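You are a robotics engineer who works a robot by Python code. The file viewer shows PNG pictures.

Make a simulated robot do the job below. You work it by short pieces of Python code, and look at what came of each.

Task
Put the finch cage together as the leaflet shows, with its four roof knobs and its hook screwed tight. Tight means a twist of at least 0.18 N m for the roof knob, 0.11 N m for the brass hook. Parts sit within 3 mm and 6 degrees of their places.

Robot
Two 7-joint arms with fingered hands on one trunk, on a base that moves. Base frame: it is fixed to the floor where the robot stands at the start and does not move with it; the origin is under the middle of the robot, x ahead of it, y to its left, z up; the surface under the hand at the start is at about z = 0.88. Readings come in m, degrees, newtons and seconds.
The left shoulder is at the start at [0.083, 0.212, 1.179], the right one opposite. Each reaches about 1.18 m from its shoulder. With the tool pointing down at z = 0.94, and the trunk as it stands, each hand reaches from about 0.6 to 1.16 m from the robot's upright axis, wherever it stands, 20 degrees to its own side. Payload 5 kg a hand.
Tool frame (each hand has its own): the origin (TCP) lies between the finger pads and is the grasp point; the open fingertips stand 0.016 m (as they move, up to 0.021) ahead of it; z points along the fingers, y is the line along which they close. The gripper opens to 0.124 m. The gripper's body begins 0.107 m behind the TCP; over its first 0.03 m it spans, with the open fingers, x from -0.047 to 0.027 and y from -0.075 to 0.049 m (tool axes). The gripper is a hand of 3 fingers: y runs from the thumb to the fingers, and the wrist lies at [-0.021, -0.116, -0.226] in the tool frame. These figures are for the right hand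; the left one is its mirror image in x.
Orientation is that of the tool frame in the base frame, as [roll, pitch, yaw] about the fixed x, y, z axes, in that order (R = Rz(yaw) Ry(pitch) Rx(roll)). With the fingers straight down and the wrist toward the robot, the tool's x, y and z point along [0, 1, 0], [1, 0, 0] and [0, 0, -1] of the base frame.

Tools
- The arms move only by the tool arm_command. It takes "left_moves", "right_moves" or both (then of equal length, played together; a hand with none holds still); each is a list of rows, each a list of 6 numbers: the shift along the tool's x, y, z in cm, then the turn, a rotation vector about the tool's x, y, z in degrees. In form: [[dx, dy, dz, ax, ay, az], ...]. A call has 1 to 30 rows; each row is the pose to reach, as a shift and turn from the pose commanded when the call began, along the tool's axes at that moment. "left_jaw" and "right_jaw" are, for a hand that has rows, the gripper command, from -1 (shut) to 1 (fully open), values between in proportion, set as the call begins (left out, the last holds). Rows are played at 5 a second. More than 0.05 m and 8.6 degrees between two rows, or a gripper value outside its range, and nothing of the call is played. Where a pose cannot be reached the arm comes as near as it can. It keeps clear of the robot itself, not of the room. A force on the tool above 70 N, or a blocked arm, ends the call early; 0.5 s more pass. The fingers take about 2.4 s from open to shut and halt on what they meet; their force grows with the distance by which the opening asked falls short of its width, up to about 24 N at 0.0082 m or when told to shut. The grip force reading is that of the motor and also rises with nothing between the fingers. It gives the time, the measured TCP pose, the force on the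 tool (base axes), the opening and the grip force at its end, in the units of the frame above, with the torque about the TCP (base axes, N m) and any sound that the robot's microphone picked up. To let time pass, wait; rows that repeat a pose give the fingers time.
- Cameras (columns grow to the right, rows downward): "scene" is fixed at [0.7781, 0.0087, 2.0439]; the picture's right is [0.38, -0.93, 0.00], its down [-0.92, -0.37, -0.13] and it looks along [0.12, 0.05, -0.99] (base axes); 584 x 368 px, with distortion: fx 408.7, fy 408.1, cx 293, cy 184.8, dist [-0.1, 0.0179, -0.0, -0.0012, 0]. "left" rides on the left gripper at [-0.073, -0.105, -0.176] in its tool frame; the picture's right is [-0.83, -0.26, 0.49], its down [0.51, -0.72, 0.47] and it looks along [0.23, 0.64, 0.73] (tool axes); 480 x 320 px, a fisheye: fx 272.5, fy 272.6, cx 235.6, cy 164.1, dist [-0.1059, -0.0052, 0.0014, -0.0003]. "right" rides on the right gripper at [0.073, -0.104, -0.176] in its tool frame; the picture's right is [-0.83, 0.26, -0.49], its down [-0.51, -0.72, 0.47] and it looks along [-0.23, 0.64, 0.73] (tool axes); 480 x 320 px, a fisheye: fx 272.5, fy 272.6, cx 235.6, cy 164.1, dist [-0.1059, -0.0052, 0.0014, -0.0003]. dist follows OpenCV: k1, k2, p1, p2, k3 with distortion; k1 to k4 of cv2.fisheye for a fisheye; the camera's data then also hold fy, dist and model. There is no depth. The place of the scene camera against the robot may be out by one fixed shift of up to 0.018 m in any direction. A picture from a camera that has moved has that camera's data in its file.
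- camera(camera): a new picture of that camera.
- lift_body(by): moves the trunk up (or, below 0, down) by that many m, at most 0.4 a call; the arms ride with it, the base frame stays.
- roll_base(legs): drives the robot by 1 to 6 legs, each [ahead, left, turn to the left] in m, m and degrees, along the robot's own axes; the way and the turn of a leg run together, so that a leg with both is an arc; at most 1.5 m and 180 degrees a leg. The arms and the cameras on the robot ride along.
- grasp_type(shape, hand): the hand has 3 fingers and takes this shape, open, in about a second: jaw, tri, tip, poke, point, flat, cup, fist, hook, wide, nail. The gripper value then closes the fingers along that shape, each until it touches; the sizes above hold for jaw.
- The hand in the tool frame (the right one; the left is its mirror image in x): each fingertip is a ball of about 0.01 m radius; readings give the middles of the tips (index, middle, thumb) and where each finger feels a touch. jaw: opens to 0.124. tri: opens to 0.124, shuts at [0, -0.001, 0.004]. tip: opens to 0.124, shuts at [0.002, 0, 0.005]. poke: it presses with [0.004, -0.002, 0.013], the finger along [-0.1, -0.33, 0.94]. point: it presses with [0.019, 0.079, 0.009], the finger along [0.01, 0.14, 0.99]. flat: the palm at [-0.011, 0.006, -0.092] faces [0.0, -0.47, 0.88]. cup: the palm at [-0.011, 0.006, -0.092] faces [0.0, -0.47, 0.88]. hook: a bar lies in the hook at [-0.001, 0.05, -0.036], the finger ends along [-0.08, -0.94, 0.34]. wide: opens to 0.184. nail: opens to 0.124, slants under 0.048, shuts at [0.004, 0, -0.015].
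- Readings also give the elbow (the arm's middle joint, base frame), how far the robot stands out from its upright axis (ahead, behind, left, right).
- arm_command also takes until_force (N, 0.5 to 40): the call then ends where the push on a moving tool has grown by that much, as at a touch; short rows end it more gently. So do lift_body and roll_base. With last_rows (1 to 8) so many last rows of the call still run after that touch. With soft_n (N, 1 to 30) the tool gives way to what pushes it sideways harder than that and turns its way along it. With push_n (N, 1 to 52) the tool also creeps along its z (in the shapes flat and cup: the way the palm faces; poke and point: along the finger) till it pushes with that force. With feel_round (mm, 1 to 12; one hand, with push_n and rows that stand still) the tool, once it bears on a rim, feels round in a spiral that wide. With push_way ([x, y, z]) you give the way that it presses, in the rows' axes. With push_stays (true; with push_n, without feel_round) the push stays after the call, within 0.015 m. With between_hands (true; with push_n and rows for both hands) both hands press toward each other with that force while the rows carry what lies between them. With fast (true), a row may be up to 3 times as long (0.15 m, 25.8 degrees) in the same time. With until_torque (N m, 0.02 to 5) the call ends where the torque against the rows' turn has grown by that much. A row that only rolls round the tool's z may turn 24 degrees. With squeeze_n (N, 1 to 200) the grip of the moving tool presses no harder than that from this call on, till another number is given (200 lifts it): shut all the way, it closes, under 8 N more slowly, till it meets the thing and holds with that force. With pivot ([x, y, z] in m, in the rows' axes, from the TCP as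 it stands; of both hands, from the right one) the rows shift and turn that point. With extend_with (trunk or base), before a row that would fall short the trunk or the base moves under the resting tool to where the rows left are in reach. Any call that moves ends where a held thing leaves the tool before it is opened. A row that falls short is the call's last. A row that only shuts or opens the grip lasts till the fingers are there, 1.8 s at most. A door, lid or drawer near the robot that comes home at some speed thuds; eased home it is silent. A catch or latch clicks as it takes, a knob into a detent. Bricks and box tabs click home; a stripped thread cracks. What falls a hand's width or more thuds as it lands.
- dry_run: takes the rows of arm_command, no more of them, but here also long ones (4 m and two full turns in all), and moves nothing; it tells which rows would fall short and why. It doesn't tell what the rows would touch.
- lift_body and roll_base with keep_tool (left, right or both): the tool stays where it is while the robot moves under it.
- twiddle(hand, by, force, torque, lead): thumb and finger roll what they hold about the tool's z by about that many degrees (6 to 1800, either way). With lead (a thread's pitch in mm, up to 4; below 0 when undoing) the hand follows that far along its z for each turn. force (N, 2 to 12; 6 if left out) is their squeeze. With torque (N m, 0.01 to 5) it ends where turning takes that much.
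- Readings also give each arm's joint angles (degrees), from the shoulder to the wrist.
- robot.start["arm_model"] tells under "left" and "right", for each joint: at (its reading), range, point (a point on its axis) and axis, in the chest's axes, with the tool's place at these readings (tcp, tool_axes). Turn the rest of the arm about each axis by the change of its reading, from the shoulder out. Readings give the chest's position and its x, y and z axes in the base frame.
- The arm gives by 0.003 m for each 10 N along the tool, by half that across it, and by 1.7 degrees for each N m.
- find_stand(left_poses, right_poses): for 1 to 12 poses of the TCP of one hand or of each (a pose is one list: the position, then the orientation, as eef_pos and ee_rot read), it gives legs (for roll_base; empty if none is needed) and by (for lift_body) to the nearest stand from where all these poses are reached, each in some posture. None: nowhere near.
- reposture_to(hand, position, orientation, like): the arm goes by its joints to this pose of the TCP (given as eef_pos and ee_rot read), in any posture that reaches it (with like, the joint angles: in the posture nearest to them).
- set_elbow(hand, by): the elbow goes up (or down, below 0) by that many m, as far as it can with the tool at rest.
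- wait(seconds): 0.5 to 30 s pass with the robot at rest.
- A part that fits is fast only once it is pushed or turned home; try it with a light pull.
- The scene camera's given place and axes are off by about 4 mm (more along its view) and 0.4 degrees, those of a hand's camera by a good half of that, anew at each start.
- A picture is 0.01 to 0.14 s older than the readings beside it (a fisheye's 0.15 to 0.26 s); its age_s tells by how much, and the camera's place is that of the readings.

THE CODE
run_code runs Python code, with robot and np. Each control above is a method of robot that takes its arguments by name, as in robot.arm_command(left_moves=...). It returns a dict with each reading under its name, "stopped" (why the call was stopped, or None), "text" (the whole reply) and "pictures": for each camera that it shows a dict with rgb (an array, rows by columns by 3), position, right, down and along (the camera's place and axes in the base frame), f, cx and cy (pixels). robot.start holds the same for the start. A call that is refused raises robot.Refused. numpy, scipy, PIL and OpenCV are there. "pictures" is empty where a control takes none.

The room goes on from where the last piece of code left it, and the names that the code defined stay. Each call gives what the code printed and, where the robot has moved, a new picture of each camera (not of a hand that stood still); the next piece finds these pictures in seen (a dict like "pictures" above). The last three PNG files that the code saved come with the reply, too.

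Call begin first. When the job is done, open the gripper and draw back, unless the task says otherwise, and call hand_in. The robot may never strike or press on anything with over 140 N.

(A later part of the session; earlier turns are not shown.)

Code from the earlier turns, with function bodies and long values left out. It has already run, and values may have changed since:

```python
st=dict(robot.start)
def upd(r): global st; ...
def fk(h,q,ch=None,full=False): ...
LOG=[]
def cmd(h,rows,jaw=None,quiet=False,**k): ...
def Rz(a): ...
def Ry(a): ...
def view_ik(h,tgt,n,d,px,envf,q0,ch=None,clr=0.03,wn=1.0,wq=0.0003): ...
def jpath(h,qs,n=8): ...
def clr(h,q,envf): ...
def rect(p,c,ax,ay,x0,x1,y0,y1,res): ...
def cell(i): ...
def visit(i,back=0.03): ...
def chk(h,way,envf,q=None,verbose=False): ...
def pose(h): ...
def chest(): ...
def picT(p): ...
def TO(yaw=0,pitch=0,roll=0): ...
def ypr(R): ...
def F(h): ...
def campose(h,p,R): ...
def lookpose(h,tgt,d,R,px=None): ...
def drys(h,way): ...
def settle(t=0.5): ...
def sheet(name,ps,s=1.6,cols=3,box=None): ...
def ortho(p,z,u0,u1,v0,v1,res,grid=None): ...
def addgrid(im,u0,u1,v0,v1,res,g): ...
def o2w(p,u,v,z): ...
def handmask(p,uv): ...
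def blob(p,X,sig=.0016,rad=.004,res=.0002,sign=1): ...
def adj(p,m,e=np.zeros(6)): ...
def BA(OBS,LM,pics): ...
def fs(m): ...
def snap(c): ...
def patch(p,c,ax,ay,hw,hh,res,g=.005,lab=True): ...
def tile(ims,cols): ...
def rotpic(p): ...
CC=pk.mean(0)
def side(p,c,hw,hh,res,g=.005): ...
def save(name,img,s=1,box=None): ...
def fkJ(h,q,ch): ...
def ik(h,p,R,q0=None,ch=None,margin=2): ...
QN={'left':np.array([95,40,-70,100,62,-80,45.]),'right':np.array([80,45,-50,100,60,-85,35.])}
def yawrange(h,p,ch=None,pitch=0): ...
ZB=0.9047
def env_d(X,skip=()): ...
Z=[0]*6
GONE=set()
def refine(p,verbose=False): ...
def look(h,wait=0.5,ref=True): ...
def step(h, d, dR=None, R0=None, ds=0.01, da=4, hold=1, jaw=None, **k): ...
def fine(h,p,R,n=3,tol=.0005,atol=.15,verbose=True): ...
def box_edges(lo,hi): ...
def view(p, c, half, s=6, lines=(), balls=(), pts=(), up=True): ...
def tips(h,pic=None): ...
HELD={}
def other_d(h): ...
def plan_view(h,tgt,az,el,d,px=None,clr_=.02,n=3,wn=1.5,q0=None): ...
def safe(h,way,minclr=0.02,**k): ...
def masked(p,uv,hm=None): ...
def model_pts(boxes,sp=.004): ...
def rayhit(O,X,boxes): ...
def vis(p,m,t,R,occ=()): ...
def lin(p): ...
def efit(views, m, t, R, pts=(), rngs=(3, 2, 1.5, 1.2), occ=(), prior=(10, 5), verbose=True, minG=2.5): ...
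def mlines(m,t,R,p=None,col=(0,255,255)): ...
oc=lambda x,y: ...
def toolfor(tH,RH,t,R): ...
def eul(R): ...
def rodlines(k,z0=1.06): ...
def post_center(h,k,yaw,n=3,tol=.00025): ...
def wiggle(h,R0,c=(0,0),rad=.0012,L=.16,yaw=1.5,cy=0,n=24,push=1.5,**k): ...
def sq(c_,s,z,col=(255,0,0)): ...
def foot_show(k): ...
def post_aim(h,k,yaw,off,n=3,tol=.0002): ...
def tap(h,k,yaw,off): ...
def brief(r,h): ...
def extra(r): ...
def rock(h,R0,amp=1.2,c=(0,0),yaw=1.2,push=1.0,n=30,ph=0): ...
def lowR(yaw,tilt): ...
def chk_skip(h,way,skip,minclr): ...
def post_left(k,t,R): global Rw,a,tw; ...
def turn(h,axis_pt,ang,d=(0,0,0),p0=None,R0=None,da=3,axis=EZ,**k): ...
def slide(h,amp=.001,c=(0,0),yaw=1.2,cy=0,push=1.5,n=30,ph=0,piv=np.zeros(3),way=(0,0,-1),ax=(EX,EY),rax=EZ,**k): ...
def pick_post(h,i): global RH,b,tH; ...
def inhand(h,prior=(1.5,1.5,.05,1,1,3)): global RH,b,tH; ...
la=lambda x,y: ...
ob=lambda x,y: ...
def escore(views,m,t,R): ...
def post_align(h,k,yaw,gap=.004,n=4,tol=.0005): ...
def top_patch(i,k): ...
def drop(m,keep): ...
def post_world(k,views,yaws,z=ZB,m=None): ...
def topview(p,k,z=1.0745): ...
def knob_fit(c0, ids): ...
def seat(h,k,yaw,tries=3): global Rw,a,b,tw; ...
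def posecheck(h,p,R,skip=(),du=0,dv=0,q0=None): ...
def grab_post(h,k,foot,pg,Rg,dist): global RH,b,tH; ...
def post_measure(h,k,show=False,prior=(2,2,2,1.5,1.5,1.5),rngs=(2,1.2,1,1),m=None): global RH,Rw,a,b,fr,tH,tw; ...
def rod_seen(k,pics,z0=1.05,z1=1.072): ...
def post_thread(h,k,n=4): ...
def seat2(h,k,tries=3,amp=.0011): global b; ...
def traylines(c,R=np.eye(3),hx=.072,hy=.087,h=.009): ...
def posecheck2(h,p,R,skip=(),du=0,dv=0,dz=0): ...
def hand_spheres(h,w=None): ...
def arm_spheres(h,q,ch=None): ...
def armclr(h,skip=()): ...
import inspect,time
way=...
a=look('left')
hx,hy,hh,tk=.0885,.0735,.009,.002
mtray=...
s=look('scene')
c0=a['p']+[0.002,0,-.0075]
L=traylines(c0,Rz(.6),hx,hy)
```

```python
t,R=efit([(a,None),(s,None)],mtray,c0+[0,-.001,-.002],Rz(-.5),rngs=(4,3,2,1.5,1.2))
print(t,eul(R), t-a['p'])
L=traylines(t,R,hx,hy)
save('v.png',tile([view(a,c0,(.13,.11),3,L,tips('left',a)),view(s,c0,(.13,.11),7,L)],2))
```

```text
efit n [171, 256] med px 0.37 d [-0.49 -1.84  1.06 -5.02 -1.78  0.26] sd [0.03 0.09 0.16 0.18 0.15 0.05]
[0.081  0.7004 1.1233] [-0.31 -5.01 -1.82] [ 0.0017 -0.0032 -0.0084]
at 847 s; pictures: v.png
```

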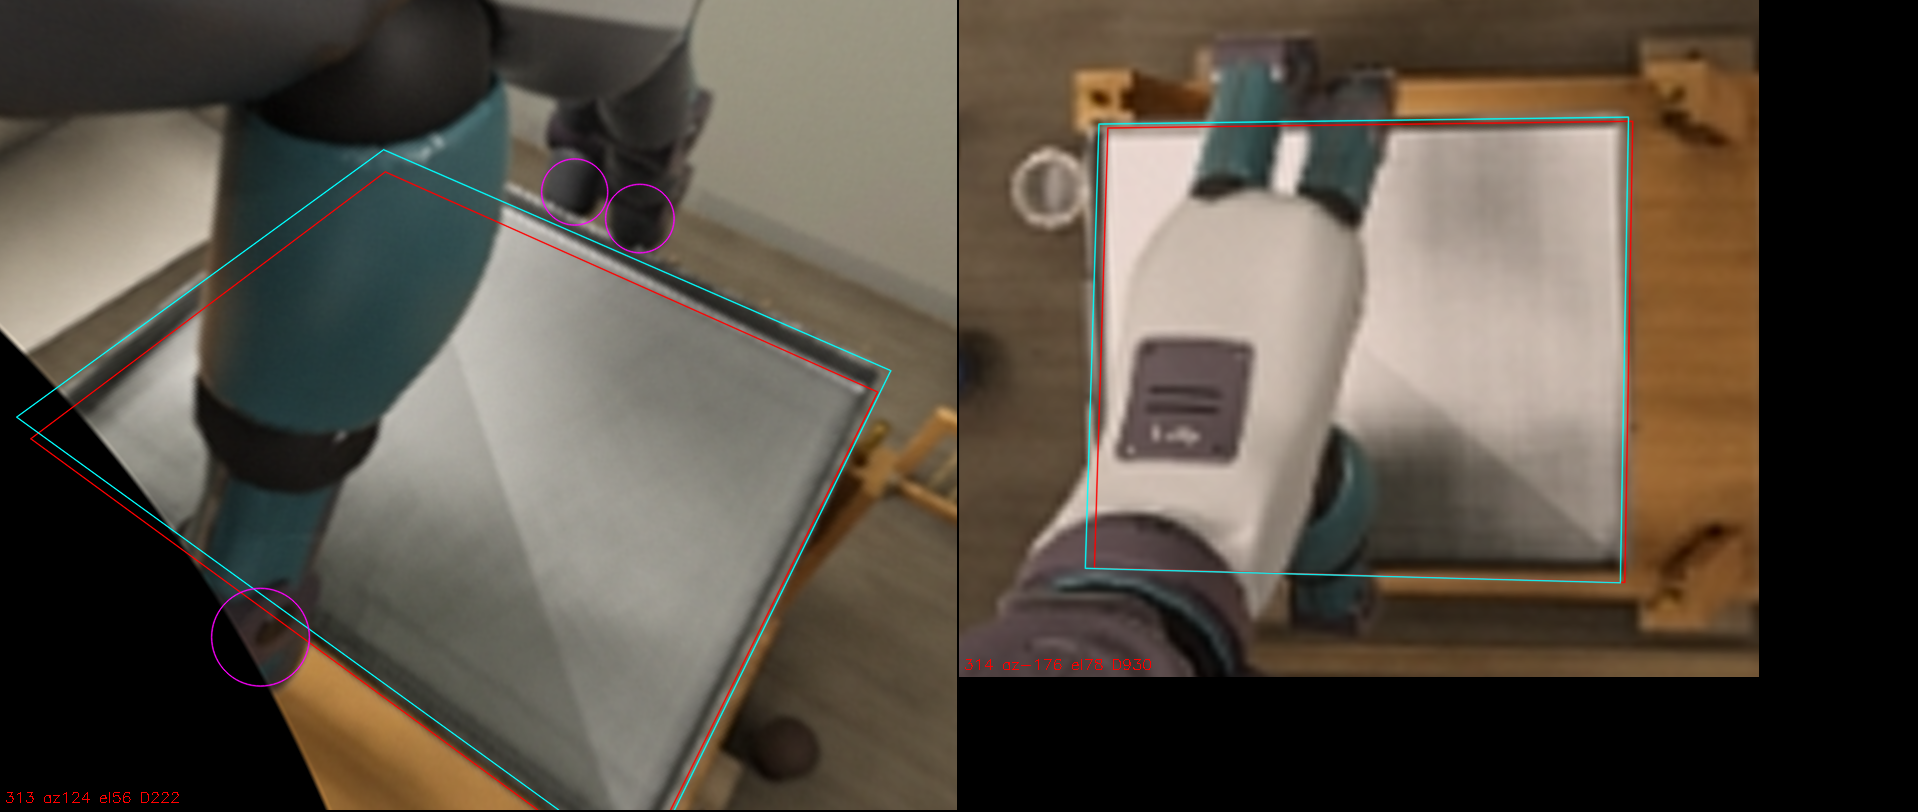

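```python
HELD['left']=(np.array([[x,y,.003] for x in(-.085,0,.085) for y in(-.07,0,.07)]),np.full(9,.012))
print(QN)
tg=np.array([CC[0]+.08,CC[1],1.05])
q=plan_view('right',tg,0,20,.24,px=(150,150),n=4)
print(fk('right',q))
```

```text
{'left': array([ 95.,  40., -70., 100.,  62., -80.,  45.]), 'right': array([ 80.,  45., -50., 100.,  60., -85.,  35.])}
right 0 [ 112.   23. -100.   93.   86. -108.   79.] 0.734 {'d': np.float64(0.268), 'obl': 45, 'px': array([151., 173.]), 'clr': np.float64(0.016), 'p': array([0.1997, 0.6948, 1.1433]), 'ypr': array([-27., -26., -29.])}
(array([0.1997, 0.6948, 1.1433]), array([[-0.8741,  0.4032,  0.2708],
       [ 0.2005,  0.8074, -0.5548],
       [-0.4424, -0.4307, -0.7867]]))
at 847 s; pictures: none, as the robot has not moved
```

```python
b=look('right',wait=0)
t,R=efit([(a,None),(s,None),(b,None)],mtray,c0+[0,-.001,-.002],Rz(-.1),rngs=(3,2,1.5,1.2),prior=(5,5,3,.05,.3,1))
print(t,eul(R), t-a['p'])
L=traylines(t,R,hx,hy)
save('v.png',tile([view(a,c0,(.13,.11),3,L,tips('left',a)),view(s,c0,(.13,.11),7,L),view(b,c0,(.13,.11),4.5,L)],2))
```

```text
efit n [167, 239, 306] med px 0.36 d [-0.08 -0.57 -2.14 -0.32  1.81  0.53] sd [0.03 0.05 0.06 0.06 0.04 0.04]
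[0.0812 0.702  1.1201] [ 0.43 -0.32  1.81] [ 0.0018 -0.0016 -0.0116]
at 847 s; pictures: v.png
```

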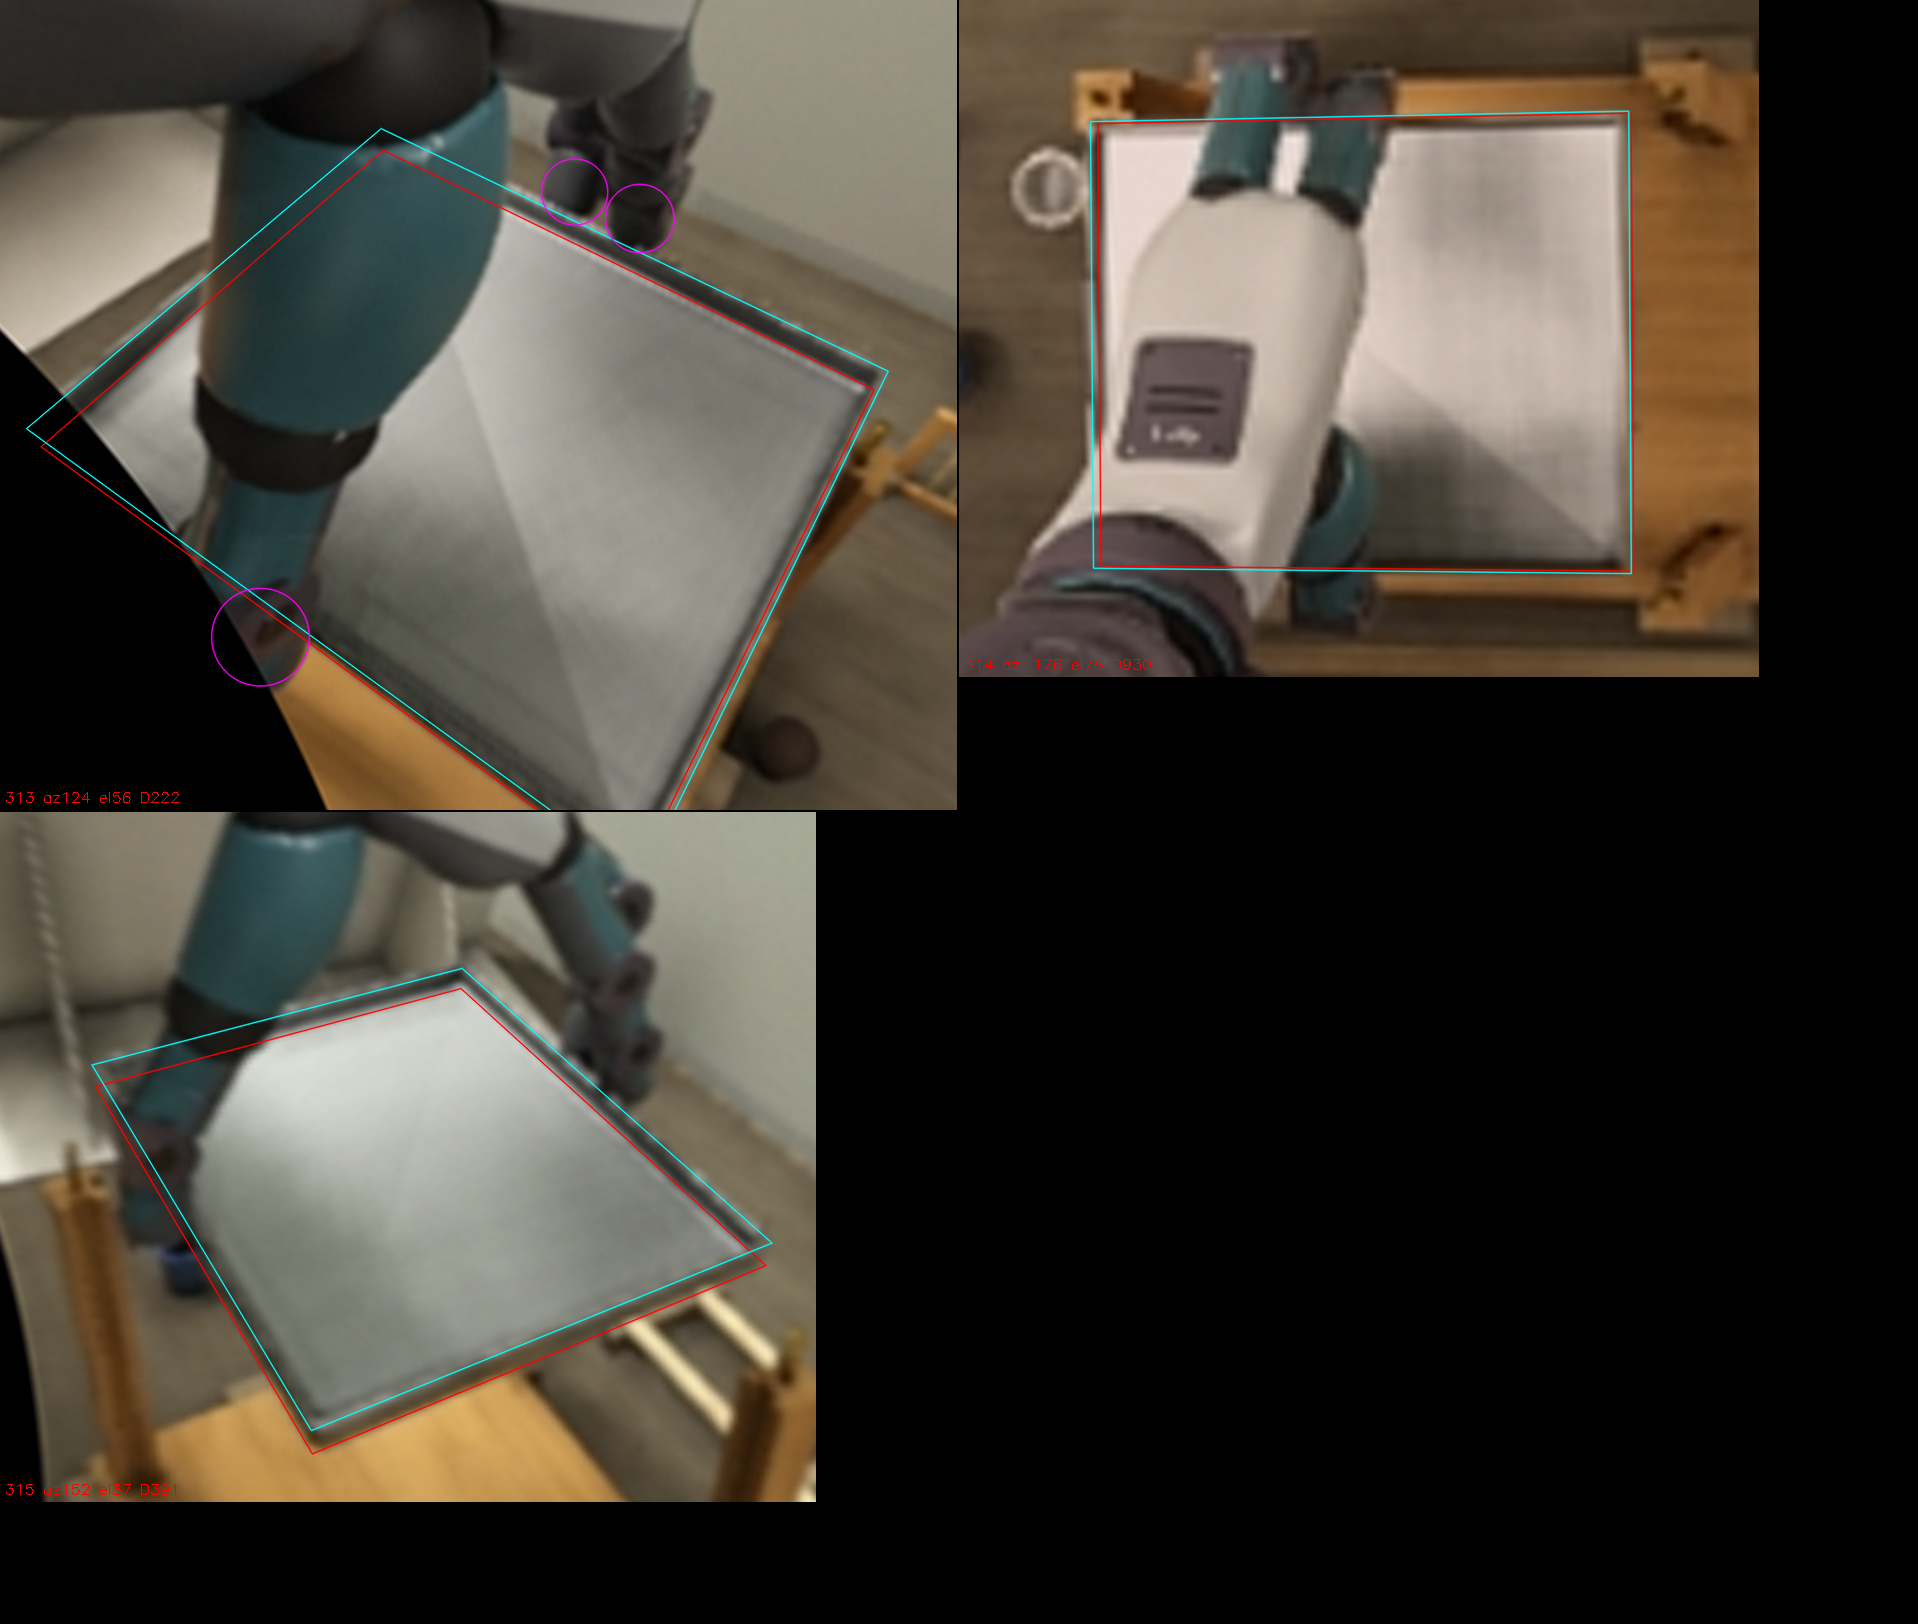

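```python
GONE.add('knot') if isinstance(GONE,set) else GONE.append('knot')
pt=np.array([CC[0]-.0016,CC[1]+.0007,1.11])
r=step('left',pt-a['p'],TO(0)@a['R'].T,a['R'],quiet=True)
a=look('left'); print(a['p'],ypr(a['R']),a.get('nlm'))
e=pt-a['p']; e[2]=-.05
r=step('left',e,TO(0)@a['R'].T,a['R'],ds=.005,until_force=1.5)
a=look('left'); print(a['p'],ypr(a['R']),a.get('nlm')); s=look('scene',0); b=look('right',0)
c0=a['p']+[.0016,-.0007,-.010]; L=traylines(c0,Ry(1.5),hx,hy)
save('v.png',tile([view(a,c0,(.14,.11),3,L,tips('left',a)),view(s,c0,(.13,.11),7,L),view(b,c0,(.14,.11),5,L)],2))
```

```text
[0.077  0.7026 1.1105] [-0.07  0.12  0.14] 3
t=850.3 stop=stopped in row 7 (left hand): the held thing left the tool; the commanded pose is now the measured one l p=[0.0775 0.7012 1.088 ] ypr=[-0.12  0.1   0.2 ] F=[-0.9  0.1 -1.1] T=[-0.02 -0.    0.02] w=0.1379 g=10.0 
[0.0771 0.7021 1.0877] [-0.04  0.07  0.19] 3
at 851 s; pictures: scene, left, v.png
```

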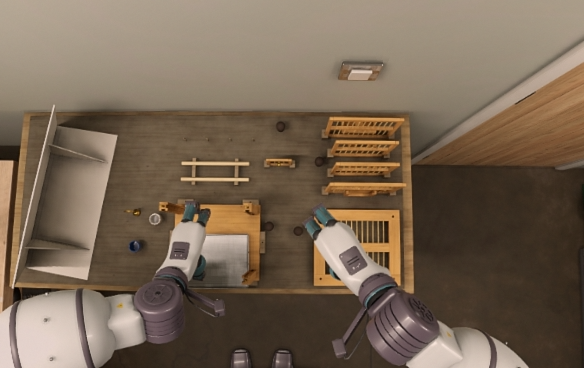

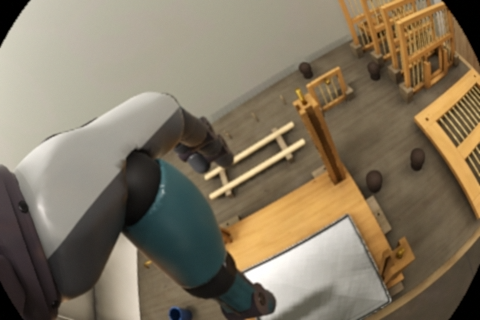

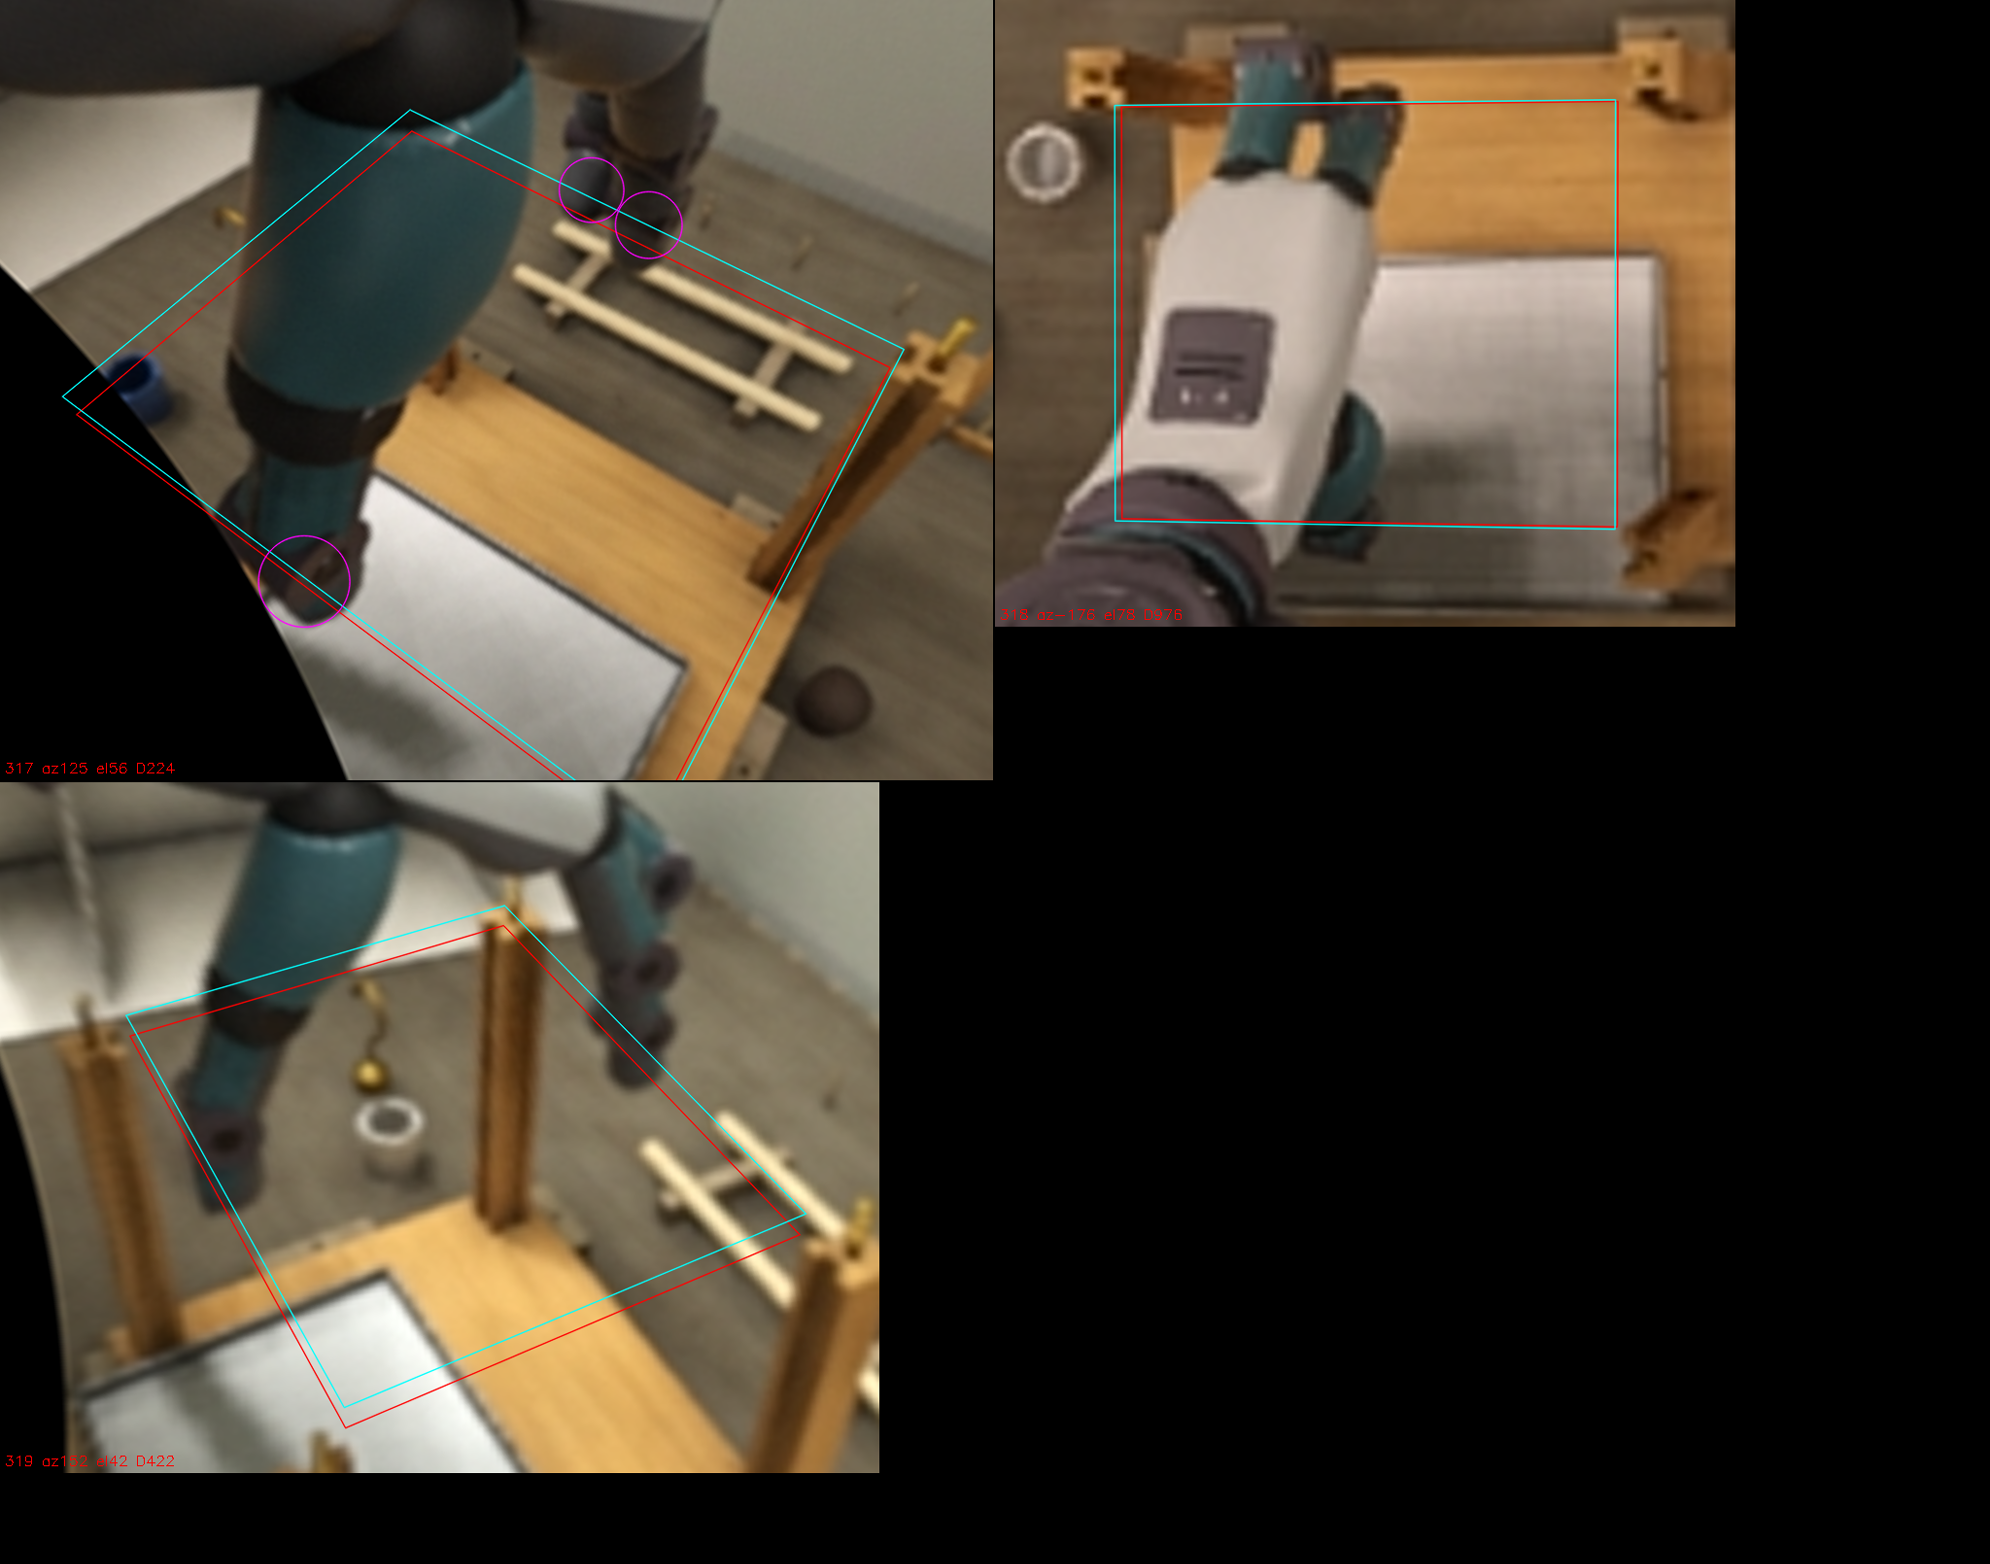

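```python
print(LOG[-1][-900:])
HELD.pop('left',None)
r=upd(robot.wait(seconds=1)); print([l for l in r['text'].split('\n') if 'sound' in l or 'hear' in l])
a=look('left',0); s=look('scene',0); b=look('right',0)
c0=np.array([CC[0],CC[1]-.053,ZB])
t,R=efit([(a,None),(s,None),(b,None)],mtray,c0,np.eye(3),rngs=(4,3,2,1.5,1.2),prior=(5,10,.1,.01,.01,1))
print(t,eul(R),t[:2]-CC)
L=traylines(t,R,hx,hy)
save('v.png',tile([view(a,c0,(.14,.11),5,L),view(s,c0,(.14,.13),8,L),view(b,c0,(.14,.11),6,L)],2))
```

```text
54.9, -65.3, 93.4]
left_elbow: [0.3048, 0.4798, 1.4723]
right_eef_pos: [0.798, -0.0636, 1.2198]
right_ee_rot: [165.3, 0.3, 141.0]
right_wrist_force: [0.3, 0.7, -0.3]
right_ft_torque: [0.0, 0.01, -0.02]
right_gripper_width: 0.0416
right_grip_force: 0.1
right_shape: tri
right_fingertips: [[0.0126, 0.0323, 0.0054], [-0.0123, 0.0322, 0.0048], [0.0003, -0.0335, 0.0038]]
right_joint angles: [90.4, 66.4, -69.6, 122.0, 66.9, -54.4, 30.8]
right_elbow: [0.5646, -0.6205, 1.326]
left joints allow a turn about the tool's z of: [50.0, -100.0]
trunk travel left (down, up): [-0.541, 0.022]
robot x, y, heading: [0.1101, -0.1217, 21.2]
stands out: [0.742, 0.26, 0.576, 0.723]
chest position: [0.1126, -0.1148, 1.3628]
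chest axes: [[0.9114, 0.3551, -0.2079], [-0.363, 0.9318, 0.0], [0.1937, 0.0754, 0.9782]]
stopped in row 7 (left hand): the held thing left the tool; the commanded pose is now the measured one
[]
efit n [130, 257, 388] med px 0.41 d [ -3.32   1.63 -12.86  -0.    -0.     1.71] sd [0.08 0.08 0.19 0.01 0.01 0.07]
Traceback (most recent call last):
  File "code125", line 7, in <module>
    print(t,eul(R),t[:2]-CC)
                   ~~~~~^~~
ValueError: operands could not be broadcast together with shapes (2,) (3,)
at 852 s; pictures: scene
```

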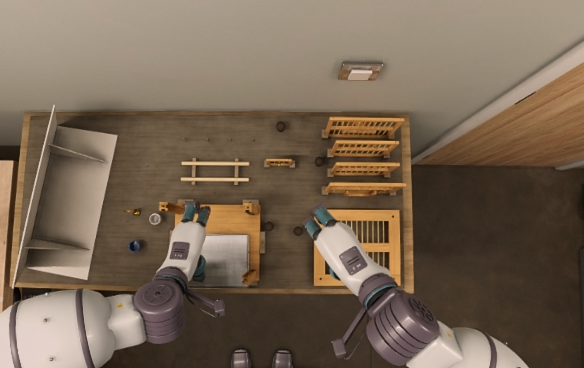

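```python
src=inspect.getsource(efit)
src=src.replace("def efit(views,m,t,R,pts=(),","def efit(views,m,t,R,pts=(),free=(1,1,1,1,1,1),").replace("    def W(x,fr):\n","    fm=np.array(free,float)\n    def W(x,fr):\n        x=x*fm\n")
exec(src); EFITSRC=src
print(CC)
t,R=efit([(a,None),(s,None),(b,None)],mtray,c0,np.eye(3),rngs=(4,3,2,1.5,1.2),free=(1,1,0,0,0,1))
print(t,eul(R),t[:2]-CC[:2])
L=traylines(t,R,hx,hy)
save('v.png',tile([view(a,c0,(.14,.11),5,L),view(s,c0,(.14,.13),8,L),view(b,c0,(.14,.11),6,L)],2))
```

```text
[0.0783 0.7023 0.9047]
efit n [132, 283, 238] med px 0.4 d [-3.06 -2.85  0.    0.    0.    1.64] sd [ 0.06  0.07 10.    5.    5.    0.07]
[0.0752 0.6465 0.9047] [1.64 0.   0.  ] [-0.0031 -0.0559]
at 852 s; pictures: v.png
```

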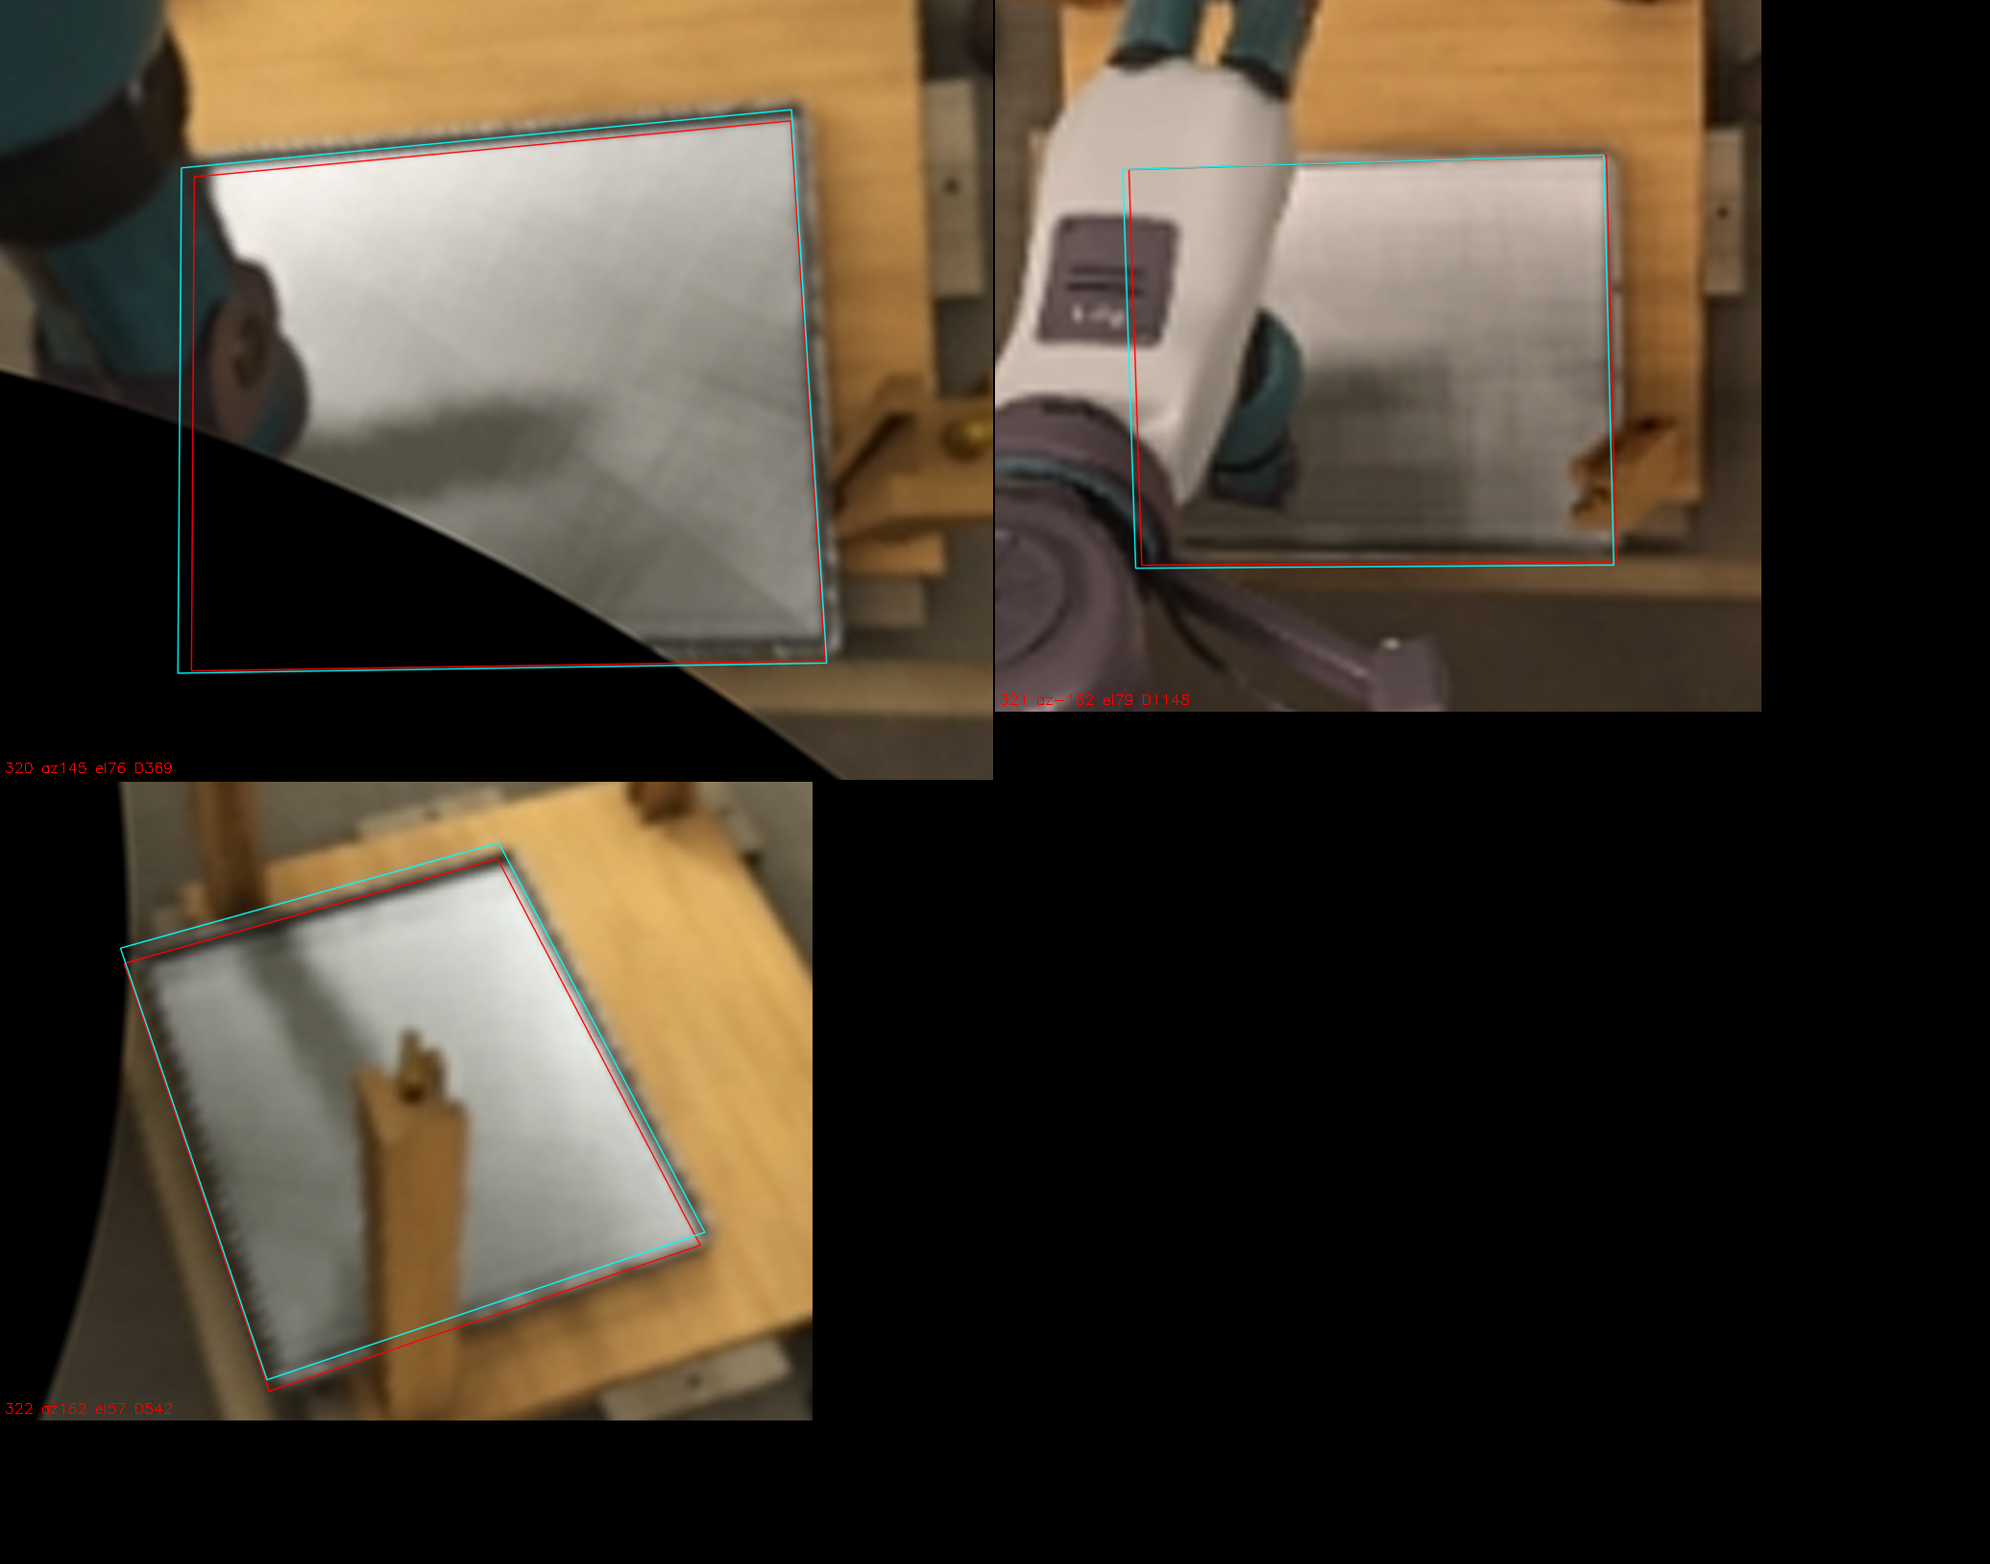

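```python
r=cmd('left',[Z]*4,jaw=.76,quiet=True)
way=[(np.array([.078,.650,1.088]),TO(.5)),(np.array([.078,.650,.945]),TO(.5))]
print(drys('left',way)[0], chk('left',way,other_d('left')))
r=safe('left',way,minclr=.012,ds=.02)
a=look('left'); print(a['p'],ypr(a['R']),a.get('nlm'),st['left_fingertips']); s=look('scene',0); b=look('right',0)
t=np.array([.078,.650,ZB]);L=traylines(t,Rz(1),hx,hy)
save('v.png',tile([view(a,c0,(.14,.11),3,L,tips('left',a)),view(s,c0,(.14,.13),8,L),view(b,c0,(.14,.11),6,L,tips('left',a))],2))
```

```text
every row is in reach ((np.float64(0.037), 1), np.float64(0.0), array([ 109.,   37., -124.,  123.,   36.,  -67.,  107.]))
t=856.1 stop=None l p=[0.078  0.6513 0.9456] ypr=[ 0.48  0.   -0.  ] F=[-0.1  1.1  1.3] T=[-0.01 -0.01  0.02] w=0.1615 g=0.1 
   clr plan (np.float64(0.037), 1) now (np.float64(0.037), 1) q [108.4, 37.0, -123.9, 122.8, 36.5, -66.9, 106.1]
[0.0775 0.6516 0.9443] [0.53 0.02 0.03] 0 [[-0.0079, 0.0904, -0.0087], [0.0154, 0.091, -0.0076], [0.0, -0.091, -0.009]]
at 857 s; pictures: scene, left, v.png
```

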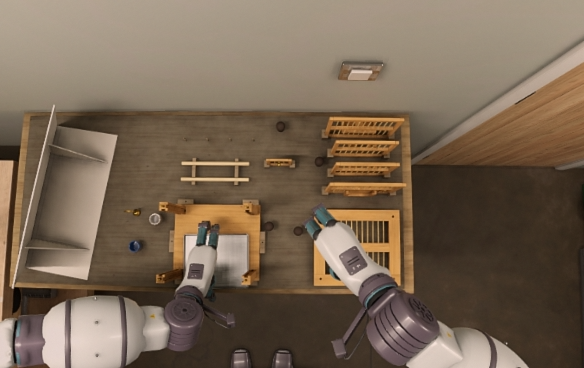

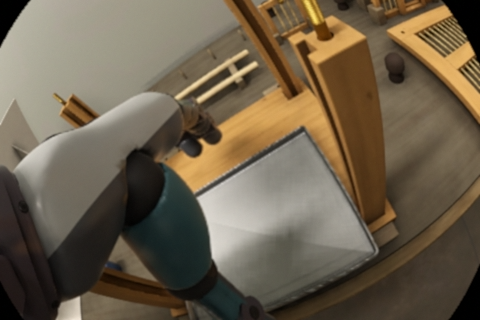

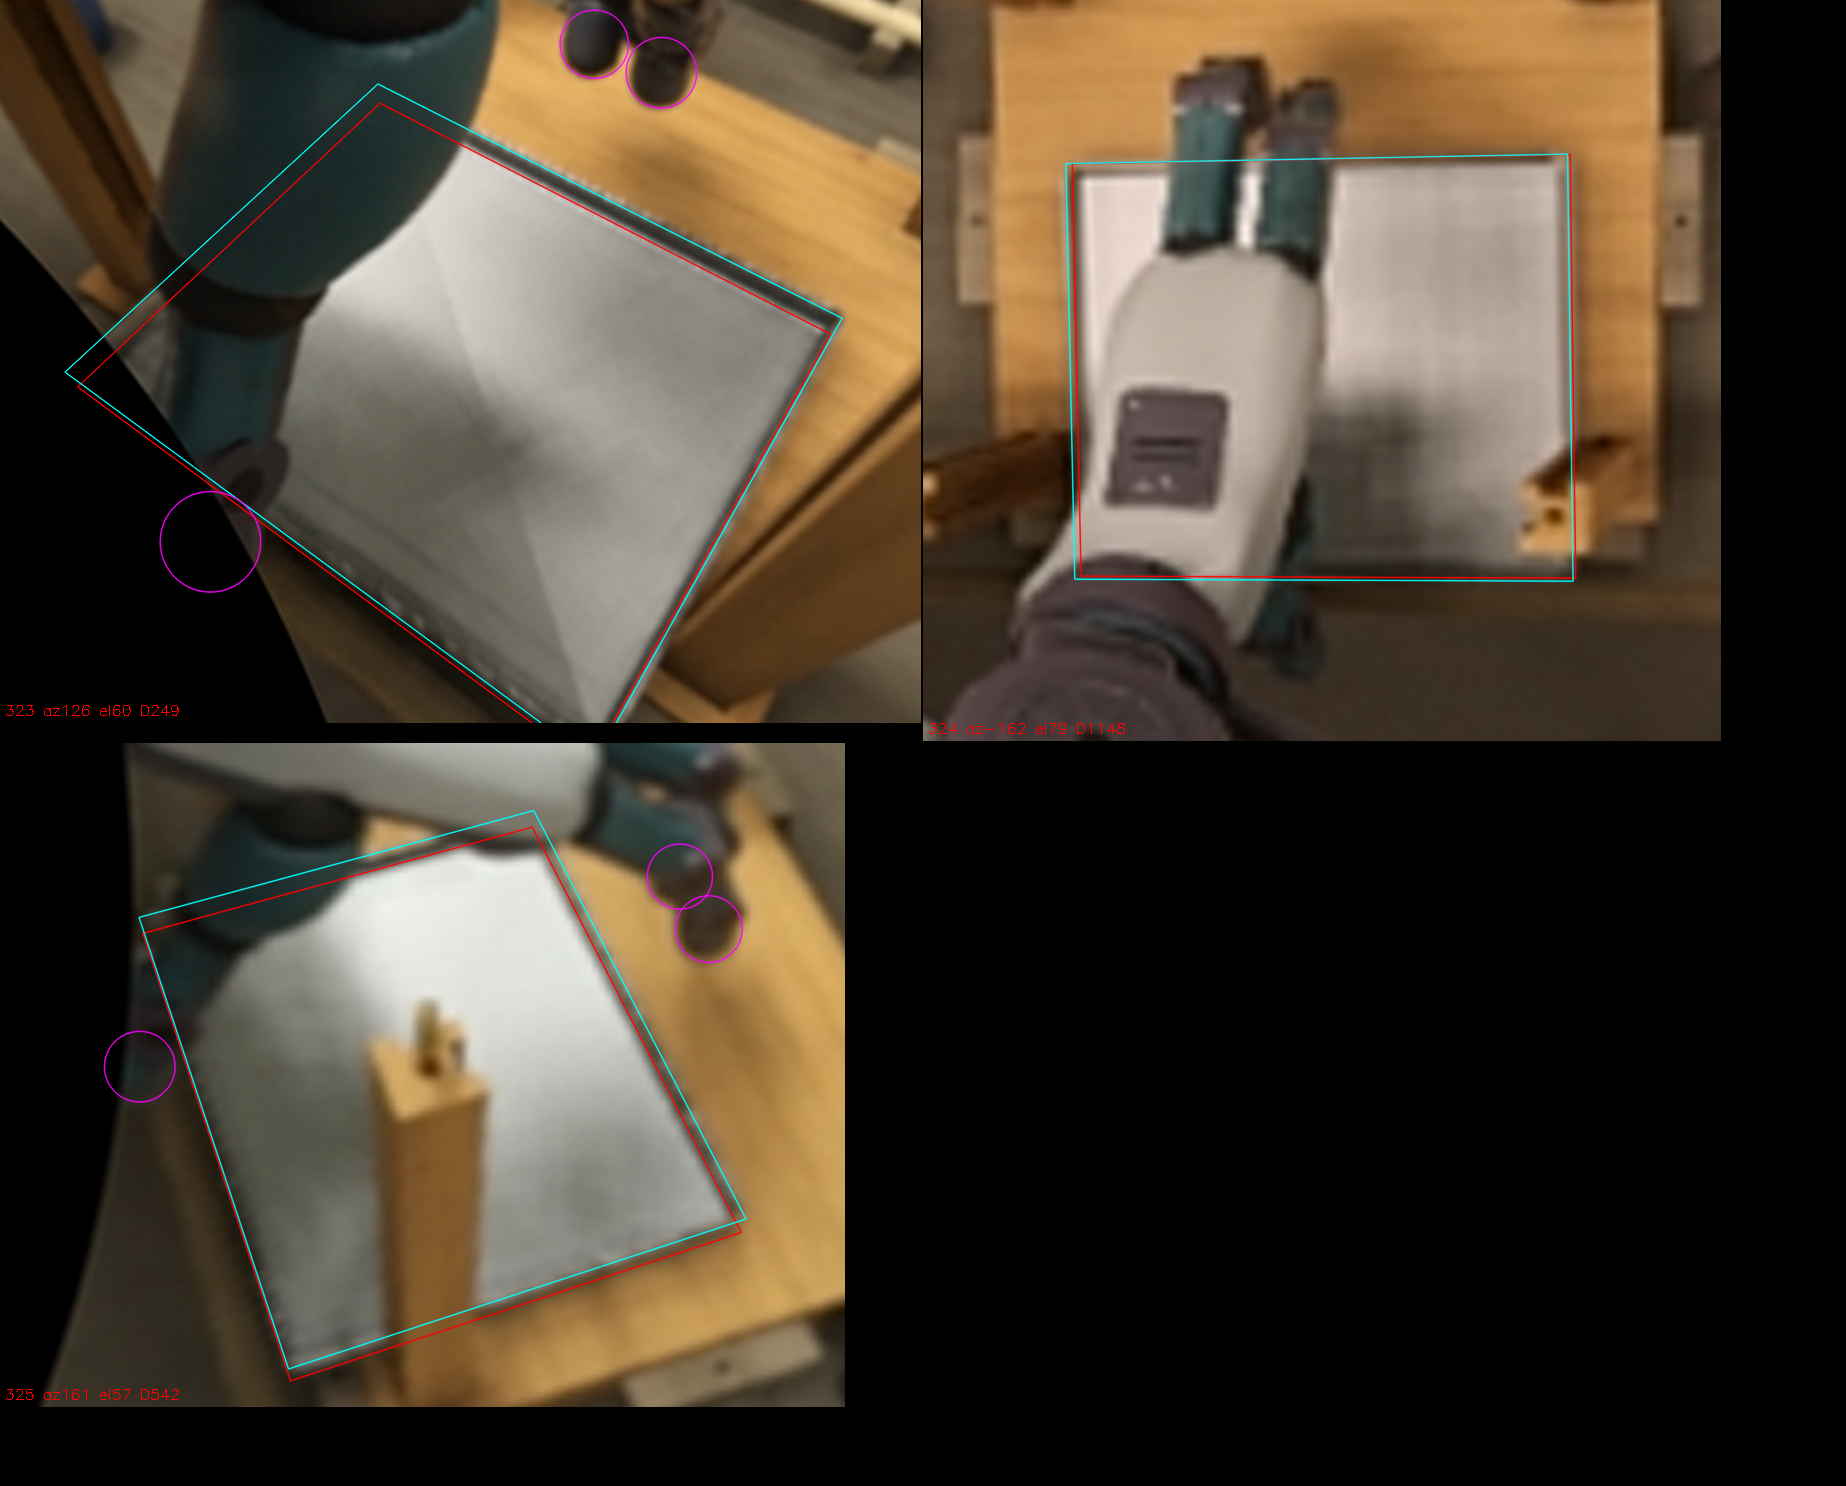

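```python
r=step('left',np.array([.078,.650,.9142])-a['p'],ds=.005,until_force=2)
print(st['left_fingertips'],r.get('left_touch'))
r=cmd('left',[Z]*8,jaw=0.45,squeeze_n=8)
print(st['left_fingertips'],r.get('left_touch'))
a=look('left'); print(a['p'],ypr(a['R']),a.get('nlm'))
save('v.png',view(a,c0,(.14,.11),4,L,tips('left',a)))
```

```text
t=858.5 stop=None l p=[0.0787 0.6474 0.9145] ypr=[ 0.48 -0.1  -0.  ] F=[ 0.4 -0.5 -0.9] T=[ 0.    0.01 -0.01] w=0.1615 g=0.1 
[[-0.0079, 0.0904, -0.0087], [0.0154, 0.091, -0.0076], [0.0, -0.091, -0.009]] None
t=860.7 stop=None l p=[0.0784 0.6489 0.9177] ypr=[ 0.38  0.4  -0.1 ] F=[-0.4 -0.4  5.7] T=[0.18 0.03 0.08] w=0.14 g=8.4 left_mean force: [-0.18, 0.0, 3.04] | left_touch: [[-0.0101, 0.0708, 0.0014], [0.0146, 0.0771, 0.0068], [0.0004, -0.0765, 0.0003]] | right_mean force: [-0.11, -0.09, 0.02]
[[-0.0093, 0.0783, 0.0005], [0.0146, 0.0792, 0.0005], [0.0, -0.0824, -0.0056]] [[-0.0101, 0.0708, 0.0014], [0.0146, 0.0771, 0.0068], [0.0004, -0.0765, 0.0003]]
[0.0782 0.649  0.9169] [ 0.52  0.4  -0.17] 2
at 861 s; pictures: scene, left, v.png
```

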